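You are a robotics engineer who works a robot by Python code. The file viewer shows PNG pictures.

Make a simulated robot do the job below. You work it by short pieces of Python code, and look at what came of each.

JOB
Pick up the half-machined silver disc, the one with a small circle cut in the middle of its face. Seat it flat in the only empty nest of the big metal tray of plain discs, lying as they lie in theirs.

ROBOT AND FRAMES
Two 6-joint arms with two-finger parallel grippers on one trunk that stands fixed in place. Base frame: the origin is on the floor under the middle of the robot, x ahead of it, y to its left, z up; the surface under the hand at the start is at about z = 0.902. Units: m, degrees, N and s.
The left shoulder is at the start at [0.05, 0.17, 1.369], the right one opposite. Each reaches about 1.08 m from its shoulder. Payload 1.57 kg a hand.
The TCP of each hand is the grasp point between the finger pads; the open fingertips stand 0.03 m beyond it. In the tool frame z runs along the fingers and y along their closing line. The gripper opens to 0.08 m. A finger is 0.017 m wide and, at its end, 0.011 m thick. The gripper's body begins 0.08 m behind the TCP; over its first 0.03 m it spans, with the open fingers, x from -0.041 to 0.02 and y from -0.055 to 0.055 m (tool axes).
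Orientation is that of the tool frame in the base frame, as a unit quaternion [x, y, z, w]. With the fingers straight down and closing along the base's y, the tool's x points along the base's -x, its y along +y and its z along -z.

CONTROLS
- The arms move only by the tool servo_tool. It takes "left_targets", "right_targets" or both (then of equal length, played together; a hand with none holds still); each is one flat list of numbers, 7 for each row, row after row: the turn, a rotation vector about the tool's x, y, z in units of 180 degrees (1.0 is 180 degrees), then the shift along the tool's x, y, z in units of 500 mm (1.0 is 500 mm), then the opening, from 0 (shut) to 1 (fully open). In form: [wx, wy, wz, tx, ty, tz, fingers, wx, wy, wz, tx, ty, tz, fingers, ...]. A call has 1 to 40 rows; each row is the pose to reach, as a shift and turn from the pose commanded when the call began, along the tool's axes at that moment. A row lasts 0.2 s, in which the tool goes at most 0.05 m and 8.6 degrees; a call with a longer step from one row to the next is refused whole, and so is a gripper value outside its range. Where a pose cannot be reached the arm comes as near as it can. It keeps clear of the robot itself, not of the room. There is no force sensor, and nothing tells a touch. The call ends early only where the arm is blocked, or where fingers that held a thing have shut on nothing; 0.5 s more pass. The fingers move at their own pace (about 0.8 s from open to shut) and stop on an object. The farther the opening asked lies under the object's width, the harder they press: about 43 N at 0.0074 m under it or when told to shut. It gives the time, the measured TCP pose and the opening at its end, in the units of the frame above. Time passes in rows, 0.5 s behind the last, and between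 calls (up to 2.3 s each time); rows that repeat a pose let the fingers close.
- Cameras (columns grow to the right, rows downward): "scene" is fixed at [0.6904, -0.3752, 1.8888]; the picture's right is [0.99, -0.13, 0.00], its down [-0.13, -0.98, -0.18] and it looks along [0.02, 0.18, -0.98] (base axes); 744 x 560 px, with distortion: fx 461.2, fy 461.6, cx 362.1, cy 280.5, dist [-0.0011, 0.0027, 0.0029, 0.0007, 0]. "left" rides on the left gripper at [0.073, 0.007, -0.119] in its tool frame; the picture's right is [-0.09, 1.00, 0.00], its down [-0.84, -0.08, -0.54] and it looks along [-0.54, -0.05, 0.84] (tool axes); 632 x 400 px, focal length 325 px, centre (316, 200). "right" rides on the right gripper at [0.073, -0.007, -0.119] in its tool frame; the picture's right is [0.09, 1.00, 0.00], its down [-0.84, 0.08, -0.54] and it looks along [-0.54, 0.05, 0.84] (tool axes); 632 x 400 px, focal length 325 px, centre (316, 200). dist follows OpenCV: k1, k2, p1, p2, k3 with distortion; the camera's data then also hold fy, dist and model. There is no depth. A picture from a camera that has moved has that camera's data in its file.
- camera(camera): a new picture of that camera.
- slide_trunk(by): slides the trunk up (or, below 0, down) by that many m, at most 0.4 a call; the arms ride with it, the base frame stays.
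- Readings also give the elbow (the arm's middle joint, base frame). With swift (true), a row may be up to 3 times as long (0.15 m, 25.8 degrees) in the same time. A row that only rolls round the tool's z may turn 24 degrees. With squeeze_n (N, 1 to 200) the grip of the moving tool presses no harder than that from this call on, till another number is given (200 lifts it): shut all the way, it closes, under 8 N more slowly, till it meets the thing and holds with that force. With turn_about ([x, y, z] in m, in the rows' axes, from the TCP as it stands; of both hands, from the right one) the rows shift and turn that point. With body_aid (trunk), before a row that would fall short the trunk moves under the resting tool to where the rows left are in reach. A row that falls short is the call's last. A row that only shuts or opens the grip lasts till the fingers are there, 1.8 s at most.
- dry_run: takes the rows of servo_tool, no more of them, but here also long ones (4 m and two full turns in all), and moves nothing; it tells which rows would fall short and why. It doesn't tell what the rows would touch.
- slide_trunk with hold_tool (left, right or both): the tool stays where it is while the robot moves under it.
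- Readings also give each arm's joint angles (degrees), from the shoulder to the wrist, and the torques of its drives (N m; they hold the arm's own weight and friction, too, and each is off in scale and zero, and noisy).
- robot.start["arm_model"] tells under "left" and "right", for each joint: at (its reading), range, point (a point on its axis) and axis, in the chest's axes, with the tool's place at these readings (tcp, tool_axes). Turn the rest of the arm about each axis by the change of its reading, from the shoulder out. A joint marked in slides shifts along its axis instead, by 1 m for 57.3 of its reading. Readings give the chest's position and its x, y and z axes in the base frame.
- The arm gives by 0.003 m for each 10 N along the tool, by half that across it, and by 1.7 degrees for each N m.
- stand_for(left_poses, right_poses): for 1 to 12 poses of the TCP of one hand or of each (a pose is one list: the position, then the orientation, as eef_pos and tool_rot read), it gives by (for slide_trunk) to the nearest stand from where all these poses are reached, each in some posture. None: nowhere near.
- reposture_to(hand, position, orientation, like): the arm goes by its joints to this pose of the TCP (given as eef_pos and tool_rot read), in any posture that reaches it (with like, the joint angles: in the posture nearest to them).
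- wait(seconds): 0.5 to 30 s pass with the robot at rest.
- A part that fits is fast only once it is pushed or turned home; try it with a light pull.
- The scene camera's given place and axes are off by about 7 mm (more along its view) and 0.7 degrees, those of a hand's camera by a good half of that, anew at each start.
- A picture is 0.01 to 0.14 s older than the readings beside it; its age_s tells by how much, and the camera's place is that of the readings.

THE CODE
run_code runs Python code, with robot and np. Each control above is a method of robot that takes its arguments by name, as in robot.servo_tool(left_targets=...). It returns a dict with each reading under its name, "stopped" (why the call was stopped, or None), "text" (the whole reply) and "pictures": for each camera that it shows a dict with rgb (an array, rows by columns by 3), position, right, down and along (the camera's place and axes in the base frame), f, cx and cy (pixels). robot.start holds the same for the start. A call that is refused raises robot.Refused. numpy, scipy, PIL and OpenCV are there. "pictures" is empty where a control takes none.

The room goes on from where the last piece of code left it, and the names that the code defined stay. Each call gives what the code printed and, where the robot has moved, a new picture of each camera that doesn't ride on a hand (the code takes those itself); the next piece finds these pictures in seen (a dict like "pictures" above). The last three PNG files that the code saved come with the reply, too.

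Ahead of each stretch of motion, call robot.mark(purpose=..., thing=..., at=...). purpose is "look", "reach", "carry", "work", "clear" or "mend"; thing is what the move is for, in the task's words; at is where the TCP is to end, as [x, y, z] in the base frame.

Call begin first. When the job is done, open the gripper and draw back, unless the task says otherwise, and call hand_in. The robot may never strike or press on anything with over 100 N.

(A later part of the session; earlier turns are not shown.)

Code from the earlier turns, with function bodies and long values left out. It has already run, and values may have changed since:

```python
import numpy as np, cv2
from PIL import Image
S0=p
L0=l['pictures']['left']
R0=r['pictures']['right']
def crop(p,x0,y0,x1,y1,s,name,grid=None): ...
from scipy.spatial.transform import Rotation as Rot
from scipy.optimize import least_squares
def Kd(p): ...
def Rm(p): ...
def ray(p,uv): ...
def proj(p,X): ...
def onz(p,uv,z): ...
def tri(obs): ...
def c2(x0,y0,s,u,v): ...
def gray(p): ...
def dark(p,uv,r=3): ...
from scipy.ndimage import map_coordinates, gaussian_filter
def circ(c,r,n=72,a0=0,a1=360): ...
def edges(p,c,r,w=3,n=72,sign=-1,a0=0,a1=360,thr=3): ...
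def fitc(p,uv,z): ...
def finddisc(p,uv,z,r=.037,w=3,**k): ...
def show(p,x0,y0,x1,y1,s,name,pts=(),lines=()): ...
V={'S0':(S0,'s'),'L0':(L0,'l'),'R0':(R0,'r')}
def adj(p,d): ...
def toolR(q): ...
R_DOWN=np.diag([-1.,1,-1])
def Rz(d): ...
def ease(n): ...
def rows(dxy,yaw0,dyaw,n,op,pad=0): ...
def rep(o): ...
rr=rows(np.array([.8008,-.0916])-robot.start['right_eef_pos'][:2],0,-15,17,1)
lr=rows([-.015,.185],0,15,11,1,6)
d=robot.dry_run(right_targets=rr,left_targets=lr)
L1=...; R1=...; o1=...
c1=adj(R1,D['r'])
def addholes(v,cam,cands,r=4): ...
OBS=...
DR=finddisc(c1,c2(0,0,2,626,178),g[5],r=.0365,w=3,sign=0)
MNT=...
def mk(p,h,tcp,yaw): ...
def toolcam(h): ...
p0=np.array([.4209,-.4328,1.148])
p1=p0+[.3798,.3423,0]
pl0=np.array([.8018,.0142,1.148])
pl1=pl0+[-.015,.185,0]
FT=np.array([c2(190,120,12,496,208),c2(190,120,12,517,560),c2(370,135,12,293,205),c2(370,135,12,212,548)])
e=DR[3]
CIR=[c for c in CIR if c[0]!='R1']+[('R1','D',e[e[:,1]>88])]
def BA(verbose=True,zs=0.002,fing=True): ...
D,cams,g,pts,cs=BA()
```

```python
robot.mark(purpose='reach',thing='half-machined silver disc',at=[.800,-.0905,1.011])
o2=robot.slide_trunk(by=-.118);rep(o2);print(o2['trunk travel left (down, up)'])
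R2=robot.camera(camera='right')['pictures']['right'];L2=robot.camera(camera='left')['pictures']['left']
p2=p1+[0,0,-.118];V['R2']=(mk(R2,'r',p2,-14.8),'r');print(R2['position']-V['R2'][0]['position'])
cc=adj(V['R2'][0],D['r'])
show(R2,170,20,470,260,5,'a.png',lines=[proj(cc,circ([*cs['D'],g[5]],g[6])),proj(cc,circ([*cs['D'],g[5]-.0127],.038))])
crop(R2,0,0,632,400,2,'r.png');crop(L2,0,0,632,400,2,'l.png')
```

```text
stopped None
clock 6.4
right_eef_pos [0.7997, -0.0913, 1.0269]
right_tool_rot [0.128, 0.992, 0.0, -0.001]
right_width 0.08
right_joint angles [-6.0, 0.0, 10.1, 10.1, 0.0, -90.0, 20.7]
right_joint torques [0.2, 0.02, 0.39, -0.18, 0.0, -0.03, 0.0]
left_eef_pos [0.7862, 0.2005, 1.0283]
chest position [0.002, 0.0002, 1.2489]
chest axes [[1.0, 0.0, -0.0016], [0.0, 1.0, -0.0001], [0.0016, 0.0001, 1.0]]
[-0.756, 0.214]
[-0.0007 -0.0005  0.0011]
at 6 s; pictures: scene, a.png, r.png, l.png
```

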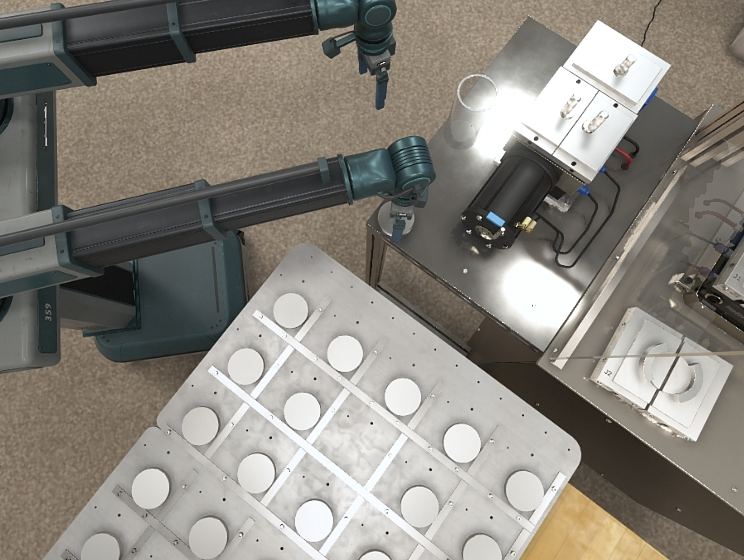

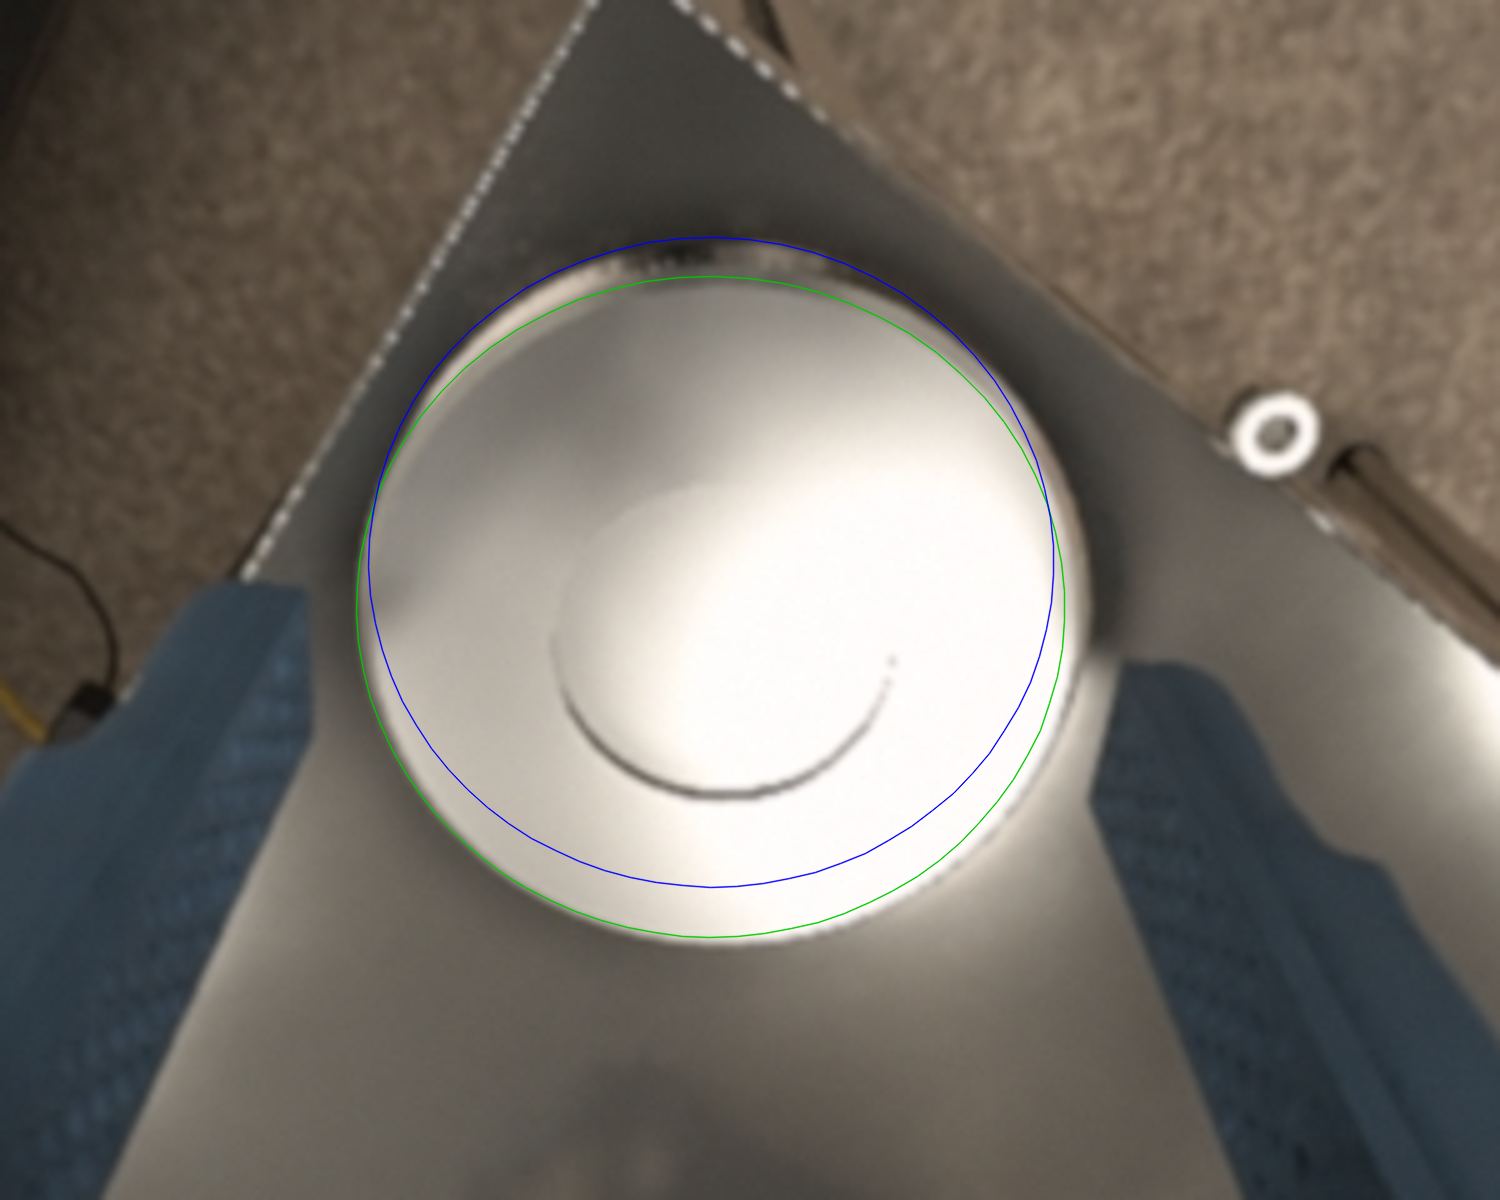

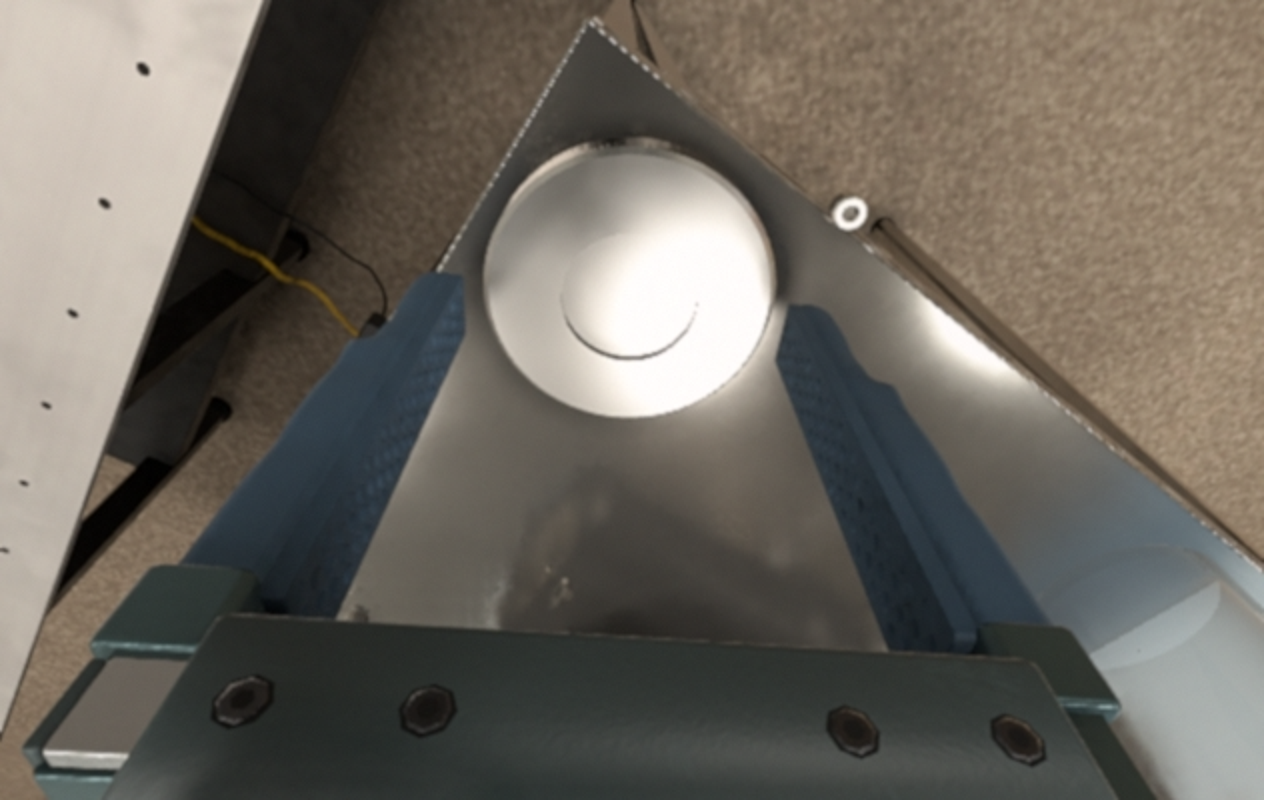

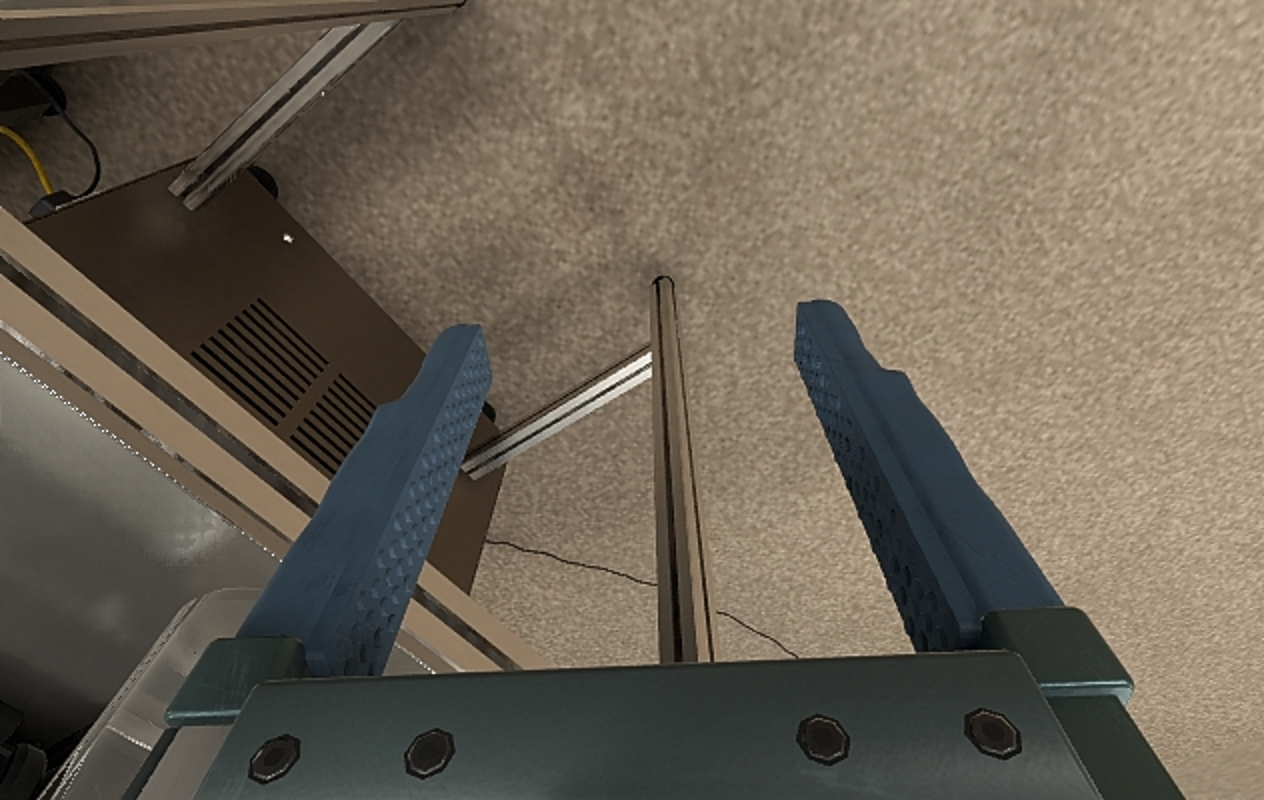

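```python
addholes('R2',cc,[(143,69),(104,203),(72,313),(46,405),(24,483)],r=5)
OBS+=[('R2','corner',c2(0,0,2,593,17)),('R2','sc1',c2(170,20,5,1276,434))]
cR=np.array([*cs['D'],g[5]])+[.0004,.0014,0]
e=edges(cc,cR,.0378,w=3,n=120,sign=-1,thr=6);e=e[e[:,1]>125]
tc=adj(toolcam('r'),D['r'])
for z in(.038,.04,.042,.044): print(z,fitc(tc,e,z))
# inner dark arc
gI=gray(R2);ia=[]
for a in np.radians(np.arange(-85,56,5)):
    t=np.arange(.015,.021,.00005);uv=proj(cc,cR+t[:,None]*[np.cos(a),np.sin(a),0]);v=map_coordinates(gI,[uv[:,1],uv[:,0]],order=3);ia.append(uv[np.argmin(v)])
ia=np.array(ia);print('inner',fitc(tc,ia,.0405))
show(R2,170,20,470,260,5,'a.png',[e,ia])
D,cams,g,pts,cs=BA()
print(fitc(cams['R2'],e,g[5]-.0012))
tc=adj(toolcam('r'),D['r'])
for z in(.038,.04,.042,.044): print(z,fitc(tc,e,z))
e2=e
```

```text
he3 [0.0005 0.0004 0.0001]
he4 [0.0006 0.0003 0.0001]
he5 [0.0007 0.0001 0.0001]
he6 [ 0.0009 -0.0001  0.0001]
hn58 [ 0.0011 -0.0002  0.0001]
0.038 (array([0.0019, 0.0007, 0.037 ]), np.float64(0.000384363333566145))
0.04 (array([0.001 , 0.0008, 0.0375]), np.float64(0.0003896993328570919))
0.042 (array([0.0001, 0.0009, 0.038 ]), np.float64(0.00039504635737882946))
0.044 (array([-0.0008,  0.001 ,  0.0384]), np.float64(0.0004004042192851881))
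inner (array([0.0009, 0.001 , 0.0179]), np.float64(5.003146025593807e-05))
cost 41.32139623145794 936 max 2.303816123847374
s [-0.0016 -0.0001 -0.0088  0.0014  0.0019  0.0113] [0.0026 0.0023 0.0018 0.0023 0.0027 0.0018]
l [-0.001  -0.0017 -0.0044  0.0029 -0.0009 -0.0095] [0.0013 0.0012 0.0016 0.0031 0.0029 0.0029]
r [ 0.0004  0.0016  0.0017  0.0015  0.0105 -0.0004] [0.0004 0.0006 0.001  0.0018 0.0019 0.0019]
{'L0': array([ 0.0001, -0.0002, -0.    ,  0.0005,  0.0004, -0.0008]), 'R0': array([ 0.0002,  0.0003, -0.0001, -0.0005,  0.0005,  0.0005]), 'R1': array([ 0.0004,  0.0002, -0.0004, -0.0001,  0.0006,  0.0001]), 'L1': array([-0.0002,  0.0001, -0.0001, -0.    , -0.0006, -0.0003]), 'R2': array([-0.0006, -0.0003,  0.0005,  0.0006, -0.    ,  0.0002])}
g [ 0.8995 -0.0002 -0.0002  0.9115  0.0379  0.9906  0.037 ] [0.0012 0.0009 0.0009 0.0012 0.0001 0.0018 0.0003]
{'corner': array([ 0.7358, -0.0877,  0.9802]), 'sc1': array([ 0.7884, -0.0308,  0.9828]), 'sc2': array([ 0.9207, -0.2186,  0.9827])}
{'D': array([ 0.7994, -0.0901]), (1, 0): array([ 0.445 , -0.3431]), (1, 1): array([ 0.5518, -0.4497]), (0, 1): array([ 0.6552, -0.346 ]), (2, 1): array([ 0.4458, -0.5563]), (2, 2): array([ 0.5506, -0.6604]), (0, 0): array([ 0.5521, -0.2392]), (0, 2): array([ 0.7623, -0.4505]), (0, 3): array([ 0.8674, -0.5579]), (0, 4): array([ 0.9746, -0.6648]), (1, 3): array([ 0.762 , -0.6644])}
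tips [[ 0.008  -0.0402  0.03  ]
 [-0.0078 -0.04    0.03  ]
 [ 0.0078  0.04    0.03  ]
 [-0.0085  0.0401  0.03  ]]
(array([ 0.7997, -0.09  ,  0.0375]), np.float64(0.0003878027057582082))
0.038 (array([0.0018, 0.0007, 0.037 ]), np.float64(0.0003838986352470604))
0.04 (array([0.001 , 0.0008, 0.0375]), np.float64(0.00038923346966784943))
0.042 (array([0.0001, 0.0009, 0.0379]), np.float64(0.00039457939817369827))
0.044 (array([-0.0008,  0.001 ,  0.0384]), np.float64(0.0003999364058589256))
at 6 s; pictures: a.png
```

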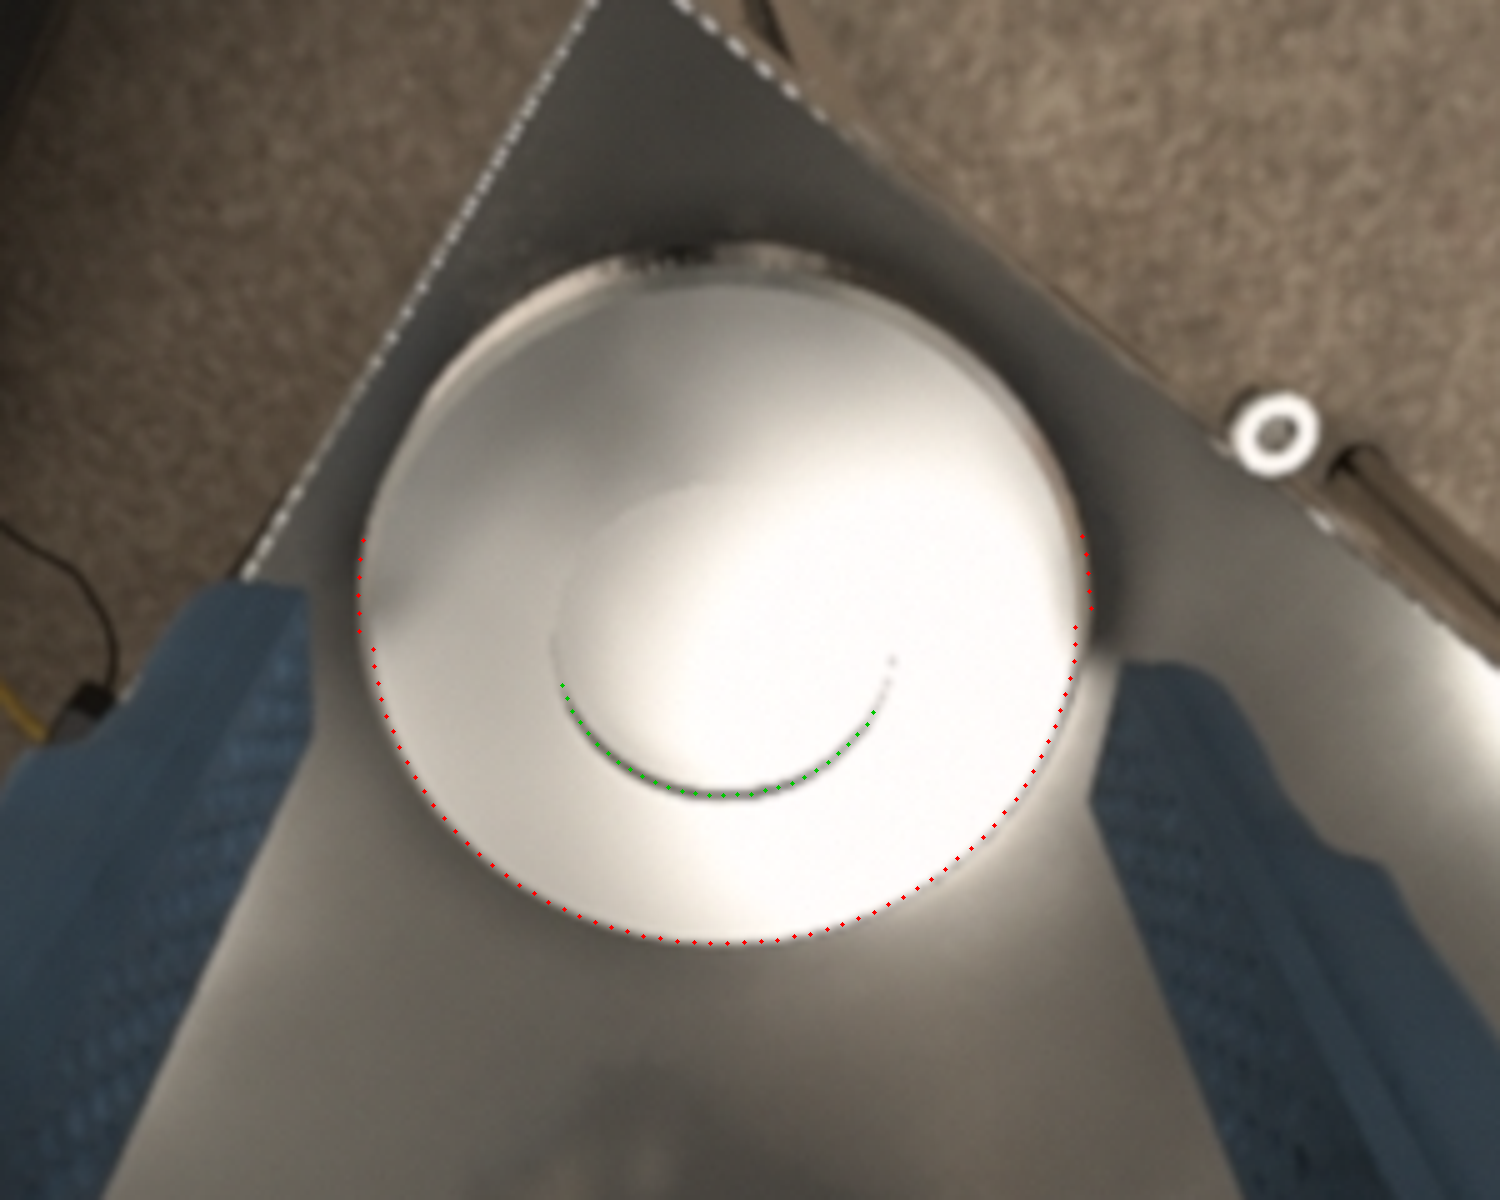

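```python
o3=robot.slide_trunk(by=-.0178);rep(o3)
R3=robot.camera(camera='right')['pictures']['right']
def inner(p,cam,c,a0=95,a1=266):
    gI=gray(p);ia=[]
    for a in np.radians(np.arange(a0,a1,5)):
        t=np.arange(.0155,.0205,.00005);uv=proj(cam,np.array(c)+t[:,None]*[np.cos(a),np.sin(a),0]);v=map_coordinates(gI,[uv[:,1],uv[:,0]],order=3)
        i=np.argmin(v)
        if min(v[0],v[-1])-v[i]>8: ia.append(uv[i])
    return np.array(ia)
ia3=inner(R3,tc,[.001,.001,.0225]);print(fitc(tc,ia3,.0405-.0178))
show(R3,170,40,470,280,5,'a.png',[ia3])
```

```text
stopped the arm was blocked; the commanded pose is now the measured one
clock 7.6
right_eef_pos [0.7989, -0.0921, 1.0098]
right_tool_rot [0.129, 0.992, -0.001, -0.001]
right_width 0.08
right_joint angles [-6.0, 0.0, 10.1, 10.1, 0.0, -90.0, 20.7]
right_joint torques [-0.43, 0.06, 0.15, 0.2, -0.03, -0.08, 0.01]
left_eef_pos [0.7879, 0.2011, 1.0107]
chest position [0.0028, 0.0006, 1.23]
chest axes [[1.0, 0.0, -0.0018], [0.0, 1.0, -0.0002], [0.0018, 0.0002, 1.0]]
(array([0.0006, 0.0011, 0.0179]), np.float64(4.321181021414618e-05))
at 8 s; pictures: scene, a.png
```

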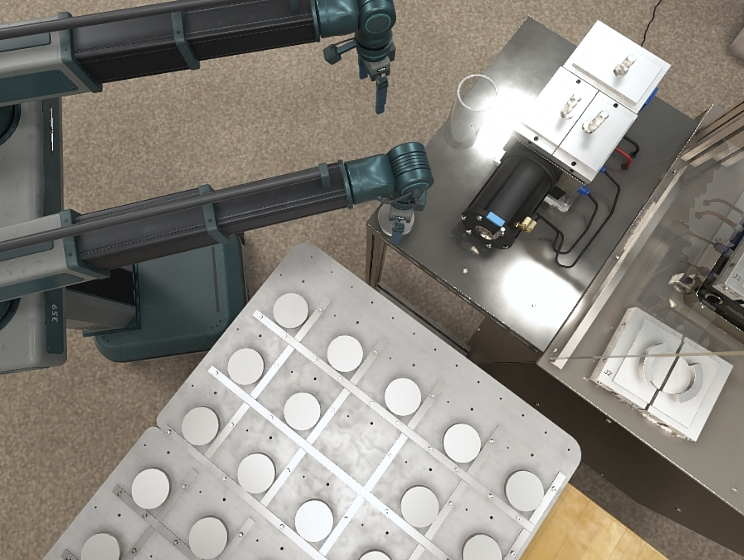

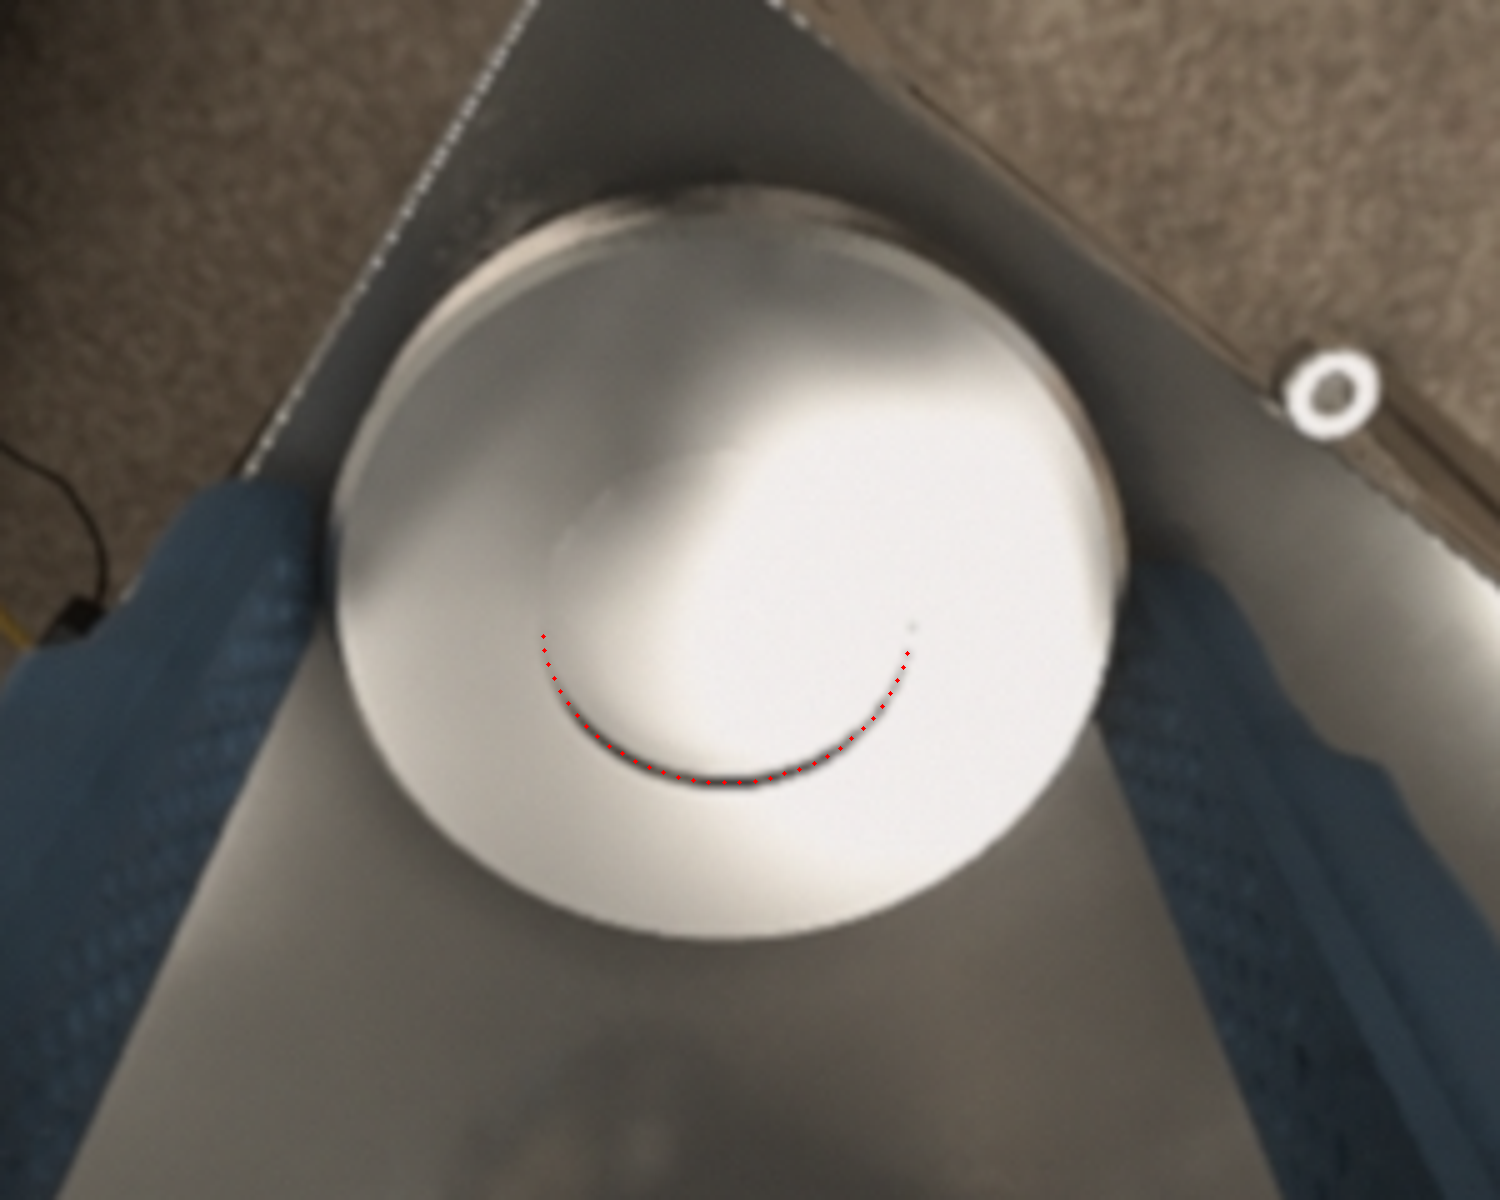

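```python
print(o3['text']);print(o2['text'])
L3=robot.camera(camera='left')['pictures']['left']
R3b=robot.camera(camera='right')['pictures']['right'];print(R3['position'],R3b['position'],R2['position'])
ia3b=inner(R3b,tc,[.001,.001,.0225]);print(fitc(tc,ia3b,.0405-.0178))
crop(R3b,0,0,632,400,2,'r.png');crop(seen['scene'],355,175,445,265,12,'b.png');crop(L3,0,0,632,400,2,'l.png')
```

```text
clock: 7.6
left_eef_pos: [0.7879, 0.2011, 1.0107]
left_tool_rot: [-0.13, 0.992, -0.001, 0.0]
left_width: 0.08
left_joint angles: [2.4, 0.0, 8.6, 10.7, 0.1, -90.0, 12.5]
left_joint torques: [0.19, -0.15, -0.28, 0.09, 0.0, -0.02, -0.01]
left_elbow: [0.6827, 0.1962, 1.2304]
right_eef_pos: [0.7989, -0.0921, 1.0098]
right_tool_rot: [0.129, 0.992, -0.001, -0.001]
right_width: 0.08
right_joint angles: [-6.0, 0.0, 10.1, 10.1, 0.0, -90.0, 20.7]
right_joint torques: [-0.43, 0.06, 0.15, 0.2, -0.03, -0.08, 0.01]
right_elbow: [0.7017, -0.1018, 1.2342]
trunk travel left (down, up): [-0.737, 0.233]
chest position: [0.0028, 0.0006, 1.23]
chest axes: [[1.0, 0.0, -0.0018], [0.0, 1.0, -0.0002], [0.0018, 0.0002, 1.0]]
stopped: the arm was blocked; the commanded pose is now the measured one
clock: 6.4
left_eef_pos: [0.7862, 0.2005, 1.0283]
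left_tool_rot: [-0.13, 0.992, -0.001, 0.0]
left_width: 0.08
left_joint angles: [2.4, 0.0, 8.6, 10.7, 0.1, -90.0, 12.5]
left_joint torques: [-0.04, -0.16, 0.39, 0.44, -0.01, -0.03, 0.0]
left_elbow: [0.6832, 0.2011, 1.2511]
right_eef_pos: [0.7997, -0.0913, 1.0269]
right_tool_rot: [0.128, 0.992, 0.0, -0.001]
right_width: 0.08
right_joint angles: [-6.0, 0.0, 10.1, 10.1, 0.0, -90.0, 20.7]
right_joint torques: [0.2, 0.02, 0.39, -0.18, 0.0, -0.03, 0.0]
right_elbow: [0.6969, -0.1026, 1.2503]
trunk travel left (down, up): [-0.756, 0.214]
chest position: [0.002, 0.0002, 1.2489]
chest axes: [[1.0, 0.0, -0.0016], [0.0, 1.0, -0.0001], [0.0016, 0.0001, 1.0]]
[ 0.7266 -0.0783  1.1314] [ 0.7266 -0.0783  1.1314] [ 0.7276 -0.0791  1.1501]
(array([0.0006, 0.0012, 0.0179]), np.float64(4.254989750223286e-05))
at 8 s; pictures: r.png, b.png, l.png
```

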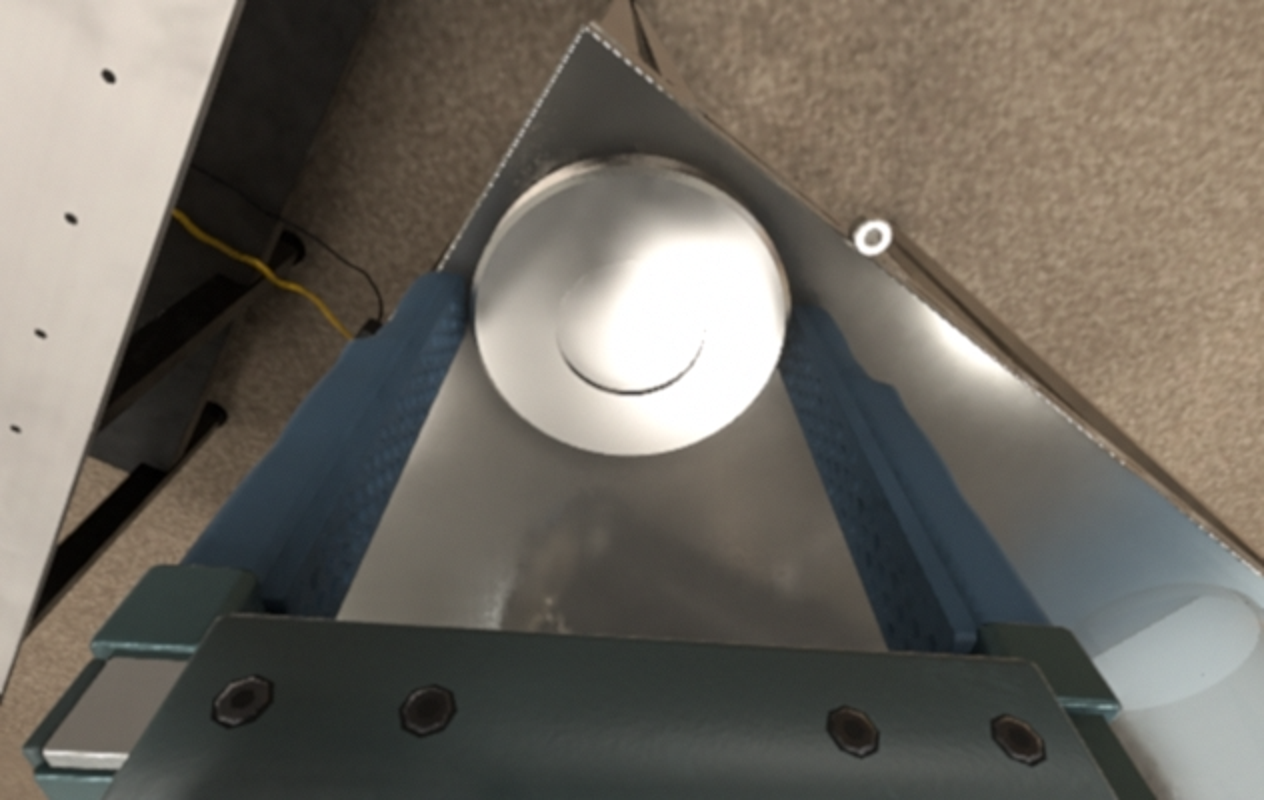

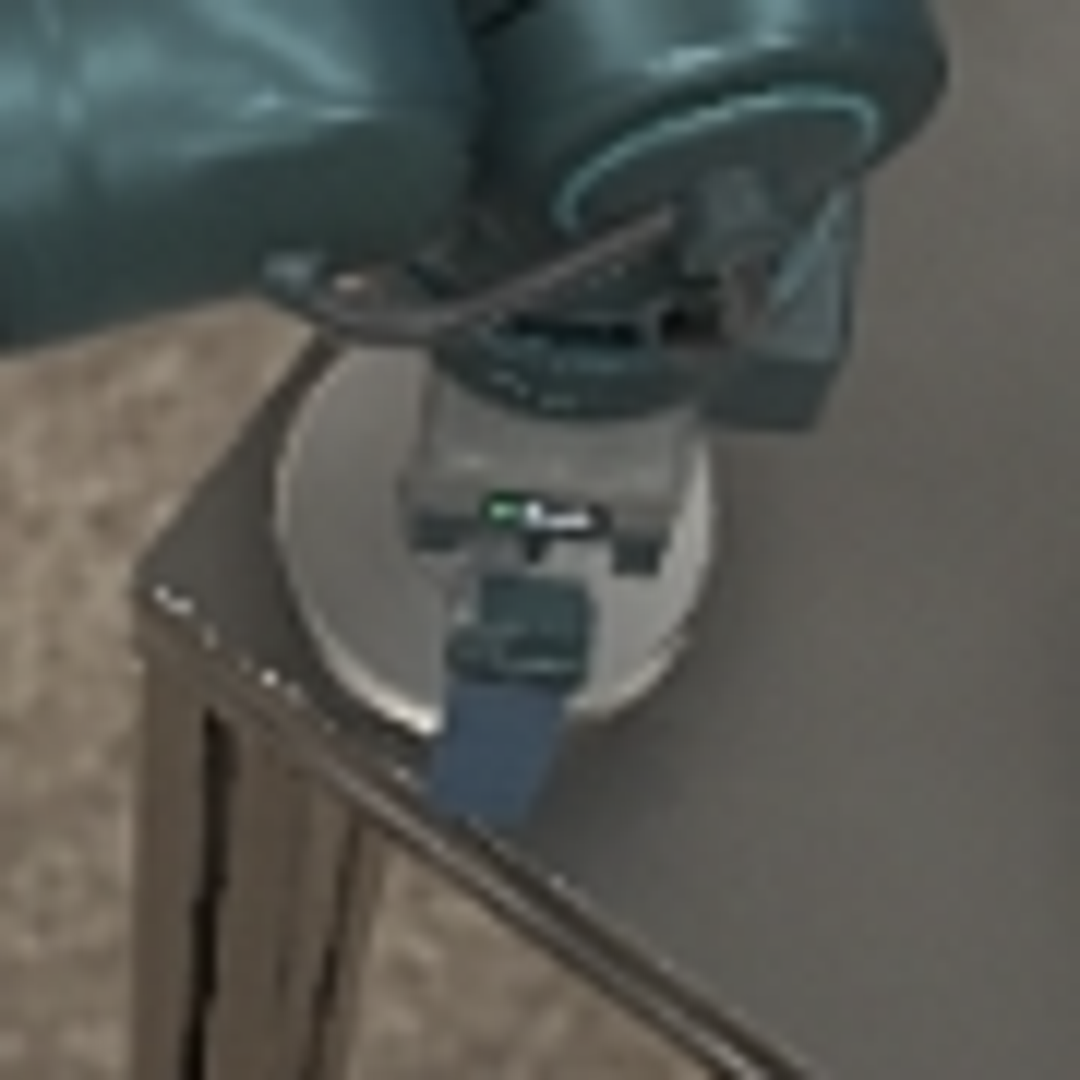

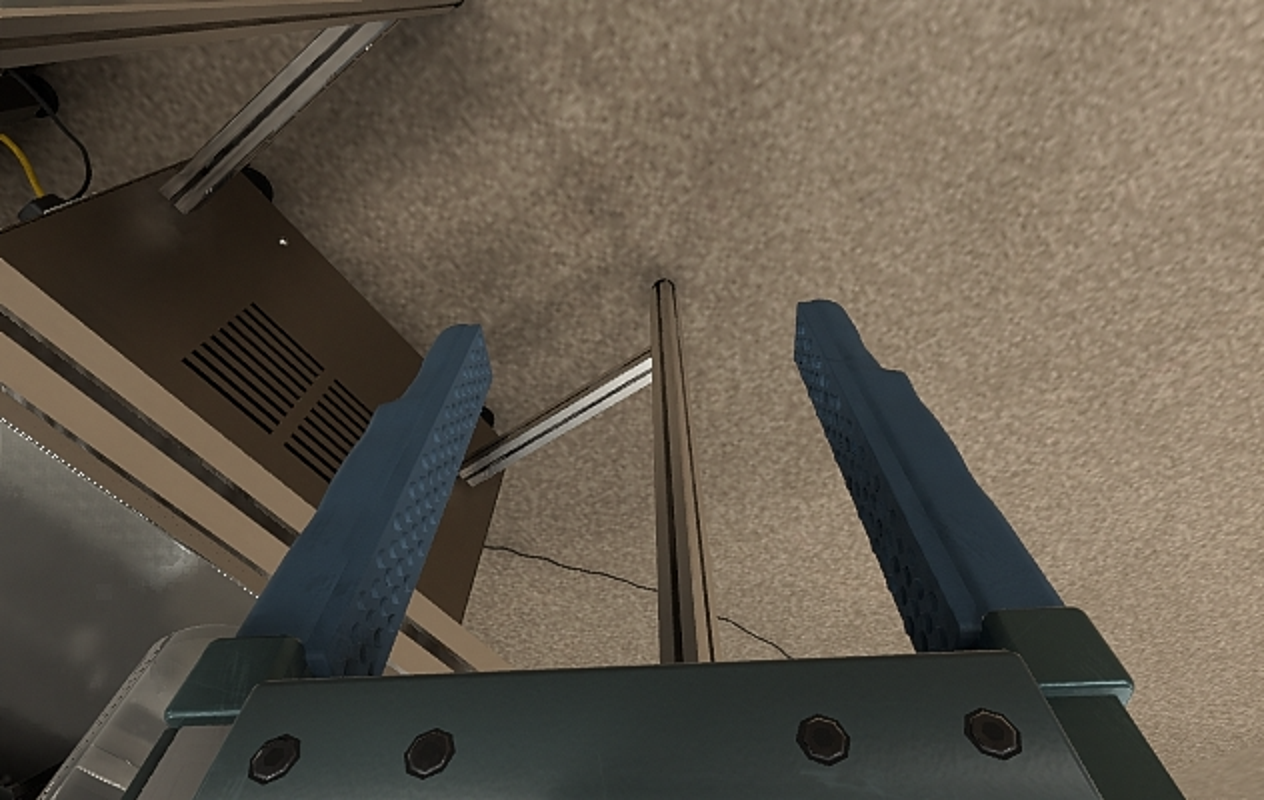

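```python
p3=p1+[0,0,-.137];V['R3']=(mk(R3,'r',p3,-14.8),'r')
V['L2']=(mk(L2,'l',pl1+[0,0,-.118],14.9),'l')
c3=adj(V['R3'][0],D['r'])
addholes('R3',c3,[(108,76),(70,218),(40,333),(15,429)],r=6)
OBS+=[('R3','corner',c2(0,0,2,590,22)),('R3','sc1',c2(170,40,5,1332,394))]
del V['L2']
D,cams,g,pts,cs=BA()
tc=adj(toolcam('r'),D['r'])
ia1=inner(R1,tc,[.001,.0,.158])
for z in(.988,.99,.992,.994): print(z,fitc(cams['R1'],ia1,z),fitc(cams['R2'],ia,z),fitc(cams['R3'],ia3,z))
# radial profile unwrapped in tool frame
def unwrap(p,cam,c,name,r0=.033,r1=.046):
    a=np.radians(np.arange(-180,180,.3));t=np.arange(r0,r1,.00002)
    X=np.array(c)+np.stack([np.outer(t,np.cos(a)),np.outer(t,np.sin(a)),0*np.outer(t,a)],-1)
    Xc=(X-cam['position'])@Rm(cam);uv=(Xc[...,:2]/Xc[...,2:]*cam['f']+[cam['cx'],cam['cy']]).astype(np.float32)
    im=cv2.remap(p['rgb'],uv[...,0].copy(),uv[...,1].copy(),cv2.INTER_CUBIC)
    for r_ in np.arange(r0,r1,.001):
        y=int(round((r_-r0)/.00002));cv2.putText(im,'%.0f'%(r_*1000),(0,y+5),0,.45,(255,0,0),1)
        for x in range(30,1200,60): cv2.line(im,(x,y),(x+8,y),(255,0,0),1)
    Image.fromarray(im).save(name)
q=fitc(tc,ia3,.0205)[0];print(q)
unwrap(R3,tc,[q[0],q[1],.02],'a.png')
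unwrap(L0,cams['L0'],[*cs['D'],g[5]],'b.png')
crop(R1,0,0,110,180,8,'c.png')
```

```text
he3 [0.0007 0.0009 0.    ]
he4 [0.0005 0.001  0.0001]
he5 [0.0004 0.0011 0.0001]
he6 [0.0004 0.0011 0.0001]
cost 44.34038517610591 954 max 2.2082085315843853
s [-0.0012 -0.0009 -0.0086  0.0007  0.0019  0.0108] [0.0026 0.0023 0.0018 0.0023 0.0026 0.0017]
l [-0.0008 -0.0013 -0.0045  0.0024 -0.0016 -0.0094] [0.0013 0.0012 0.0016 0.0031 0.0029 0.003 ]
r [ 0.0004  0.002   0.0016  0.0017  0.0099 -0.0014] [0.0004 0.0007 0.001  0.0018 0.0018 0.0018]
{'L0': array([ 0.0001, -0.0002,  0.    ,  0.0007,  0.0003, -0.0018]), 'R0': array([ 0.0002,  0.0008, -0.    , -0.0012,  0.0009,  0.0007]), 'R1': array([ 0.0005,  0.0003, -0.0003, -0.0004,  0.0006,  0.0002]), 'L1': array([-0.0002,  0.0001, -0.0001, -0.0001, -0.0005, -0.0003]), 'R2': array([-0.0005, -0.0003,  0.0005,  0.0002, -0.0004, -0.0001]), 'R3': array([-0.0005,  0.0001, -0.0003,  0.0007, -0.001 , -0.0003])}
g [ 0.9005  0.     -0.0006  0.9125  0.0379  0.991   0.037 ] [0.0011 0.0009 0.001  0.0011 0.0001 0.0018 0.0003]
{'corner': array([ 0.7361, -0.0878,  0.9803]), 'sc1': array([ 0.7888, -0.031 ,  0.9829]), 'sc2': array([ 0.921 , -0.2186,  0.9835])}
{'D': array([ 0.7998, -0.0903]), (1, 0): array([ 0.4457, -0.3433]), (1, 1): array([ 0.5525, -0.4497]), (0, 1): array([ 0.6557, -0.3461]), (2, 1): array([ 0.4466, -0.5562]), (2, 2): array([ 0.5514, -0.6602]), (0, 0): array([ 0.5527, -0.2394]), (0, 2): array([ 0.7628, -0.4504]), (0, 3): array([ 0.8679, -0.5577]), (0, 4): array([ 0.975 , -0.6644]), (1, 3): array([ 0.7626, -0.6641])}
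tips [[ 0.0076 -0.0404  0.03  ]
 [-0.0083 -0.0402  0.03  ]
 [ 0.0074  0.0399  0.03  ]
 [-0.0089  0.0401  0.03  ]]
0.988 (array([ 0.8003, -0.0902,  0.0177]), np.float64(6.453177962380389e-05)) (array([ 0.8007, -0.0902,  0.018 ]), np.float64(5.017117371278206e-05)) (array([ 0.8007, -0.0901,  0.018 ]), np.float64(4.363811540683299e-05))
0.99 (array([ 0.7998, -0.0901,  0.0175]), np.float64(6.406939833479282e-05)) (array([ 0.7999, -0.09  ,  0.0178]), np.float64(4.95447184949518e-05)) (array([ 0.7998, -0.09  ,  0.0178]), np.float64(4.3023593478204926e-05))
0.992 (array([ 0.7993, -0.09  ,  0.0174]), np.float64(6.360702104067914e-05)) (array([ 0.799 , -0.0899,  0.0176]), np.float64(4.891826381765313e-05)) (array([ 0.7988, -0.0898,  0.0175]), np.float64(4.2409077244390565e-05))
0.994 (array([ 0.7988, -0.0899,  0.0173]), np.float64(6.314464767574857e-05)) (array([ 0.7981, -0.0898,  0.0174]), np.float64(4.8291809148780004e-05)) (array([ 0.7978, -0.0897,  0.0173]), np.float64(4.1794566504883876e-05))
[0.0013 0.0009 0.0177]
at 8 s; pictures: a.png, b.png, c.png
```

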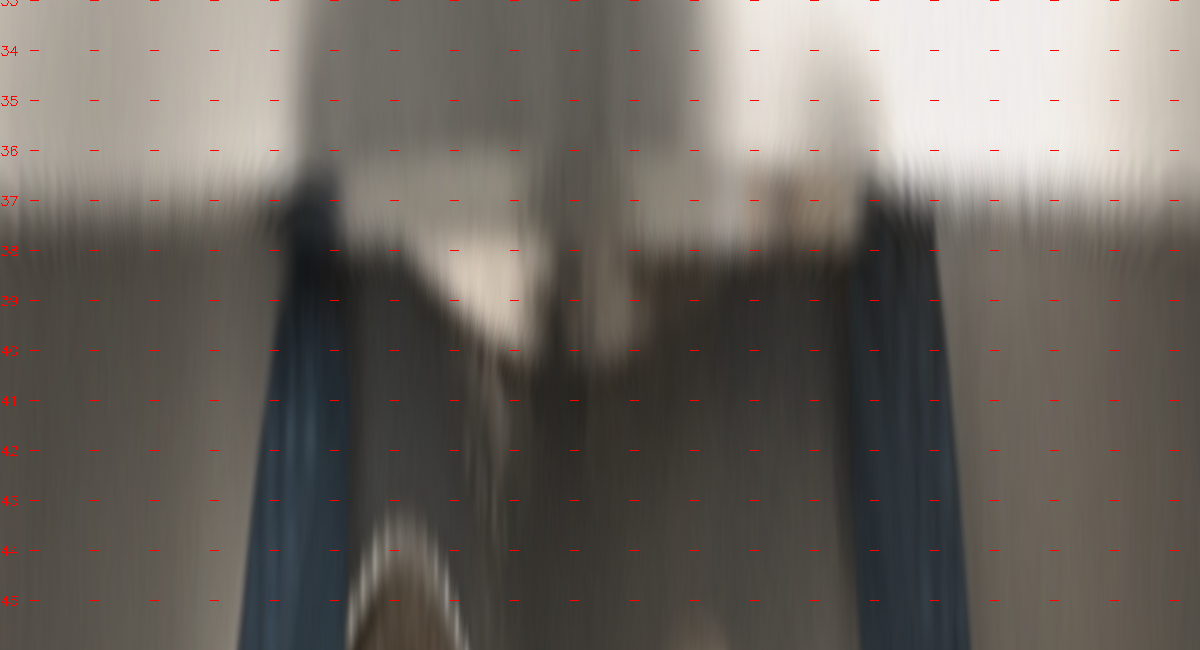

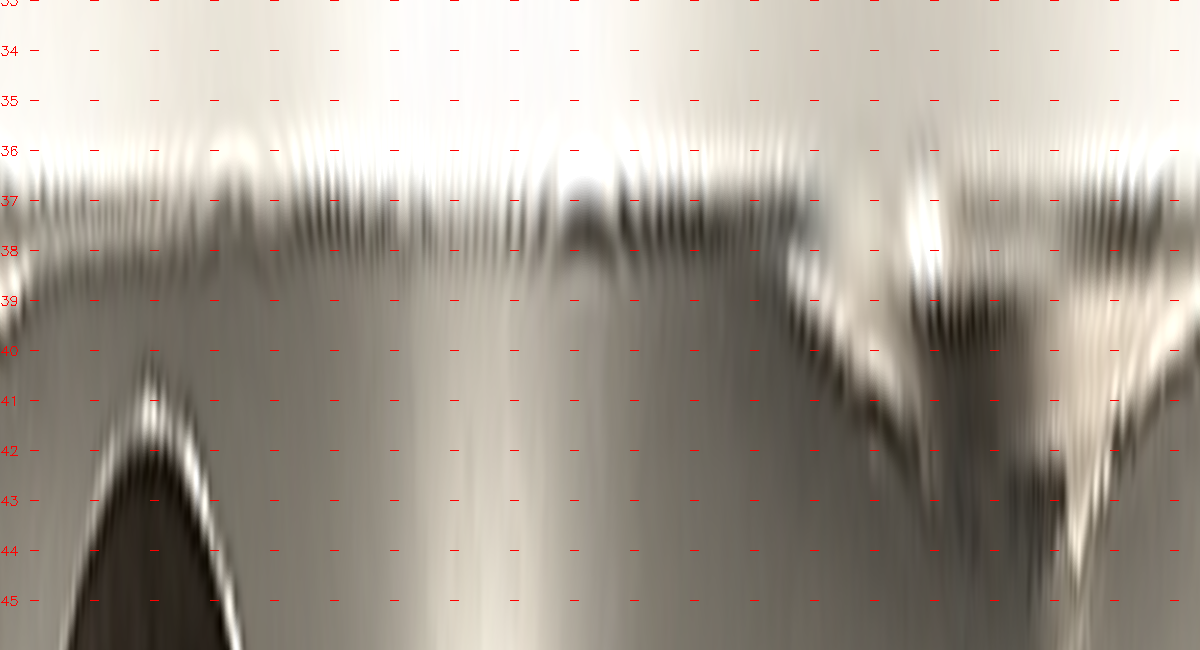

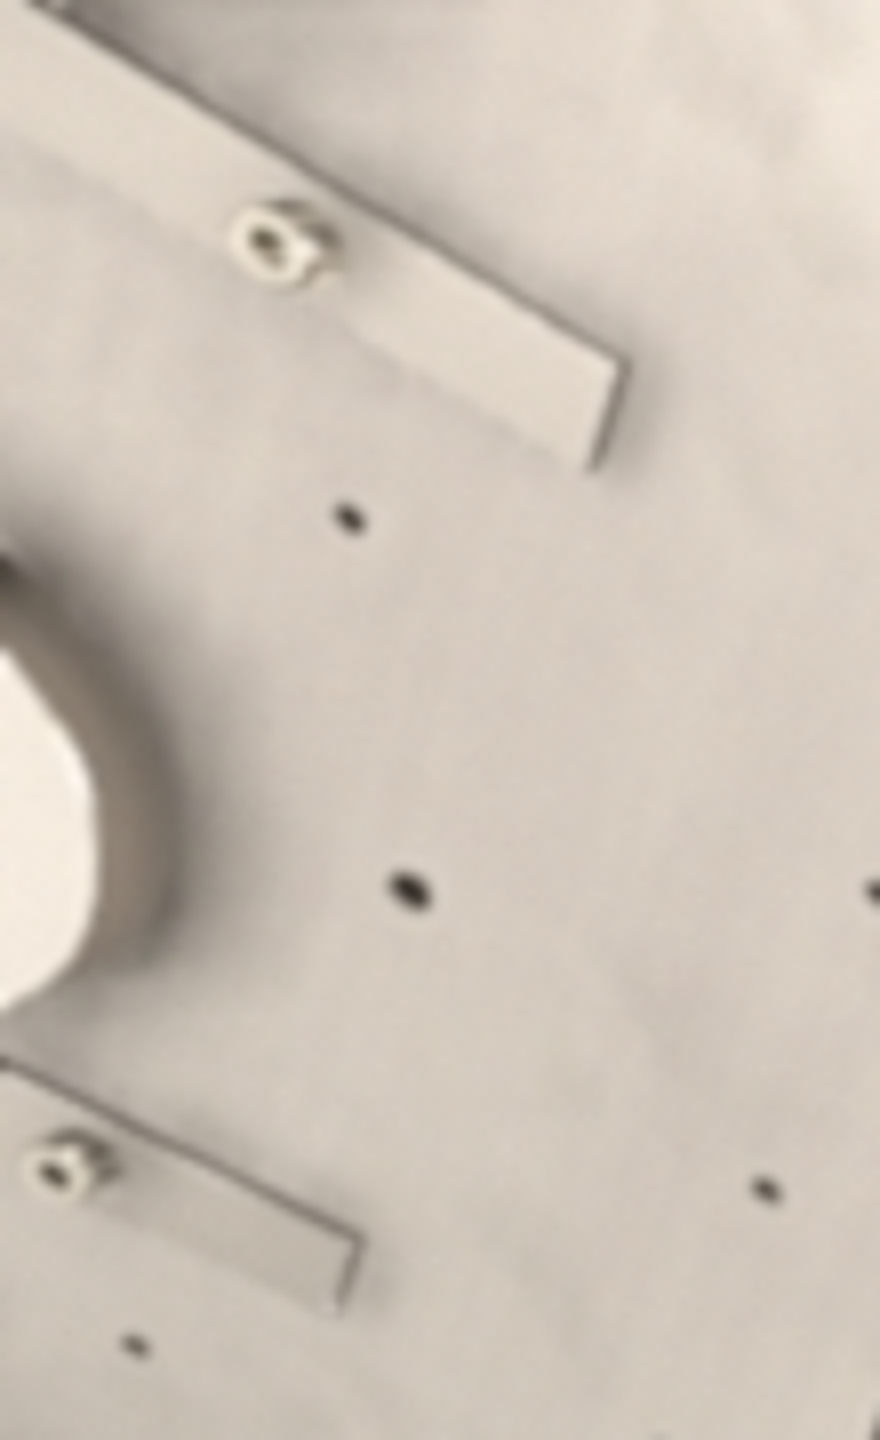

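```python
robot.mark(purpose='reach',thing='half-machined silver disc',at=[.7998,-.0902,1.011])
o4=robot.servo_tool(right_targets=[0,0,0,.0008/.5,.0009/.5,0,0]*5,squeeze_n=30);rep(o4);print(o4['trunk travel left (down, up)'])
R4=robot.camera(camera='right')['pictures']['right']
ia4=inner(R4,tc,[.0005,.0003,.0205]);print(fitc(tc,ia4,.0205))
show(R4,170,40,470,280,5,'a.png',[ia4])
```

```text
stopped None
clock 8.6
right_eef_pos [0.7996, -0.0908, 1.0098]
right_tool_rot [0.129, 0.992, -0.001, -0.002]
right_width 0.0753
right_joint angles [-6.1, 0.0, 10.1, 10.1, 0.0, -90.1, 20.8]
right_joint torques [-0.36, 0.04, -0.16, -0.1, 0.05, 0.03, 0.0]
left_eef_pos [0.7879, 0.201, 1.0107]
chest position [0.0028, 0.0005, 1.2301]
chest axes [[1.0, 0.0, -0.0018], [0.0, 1.0, -0.0001], [0.0018, 0.0001, 1.0]]
[-0.737, 0.233]
(array([ 0.0009, -0.0001,  0.0175]), np.float64(0.00018238032440784772))
at 9 s; pictures: scene, a.png
```

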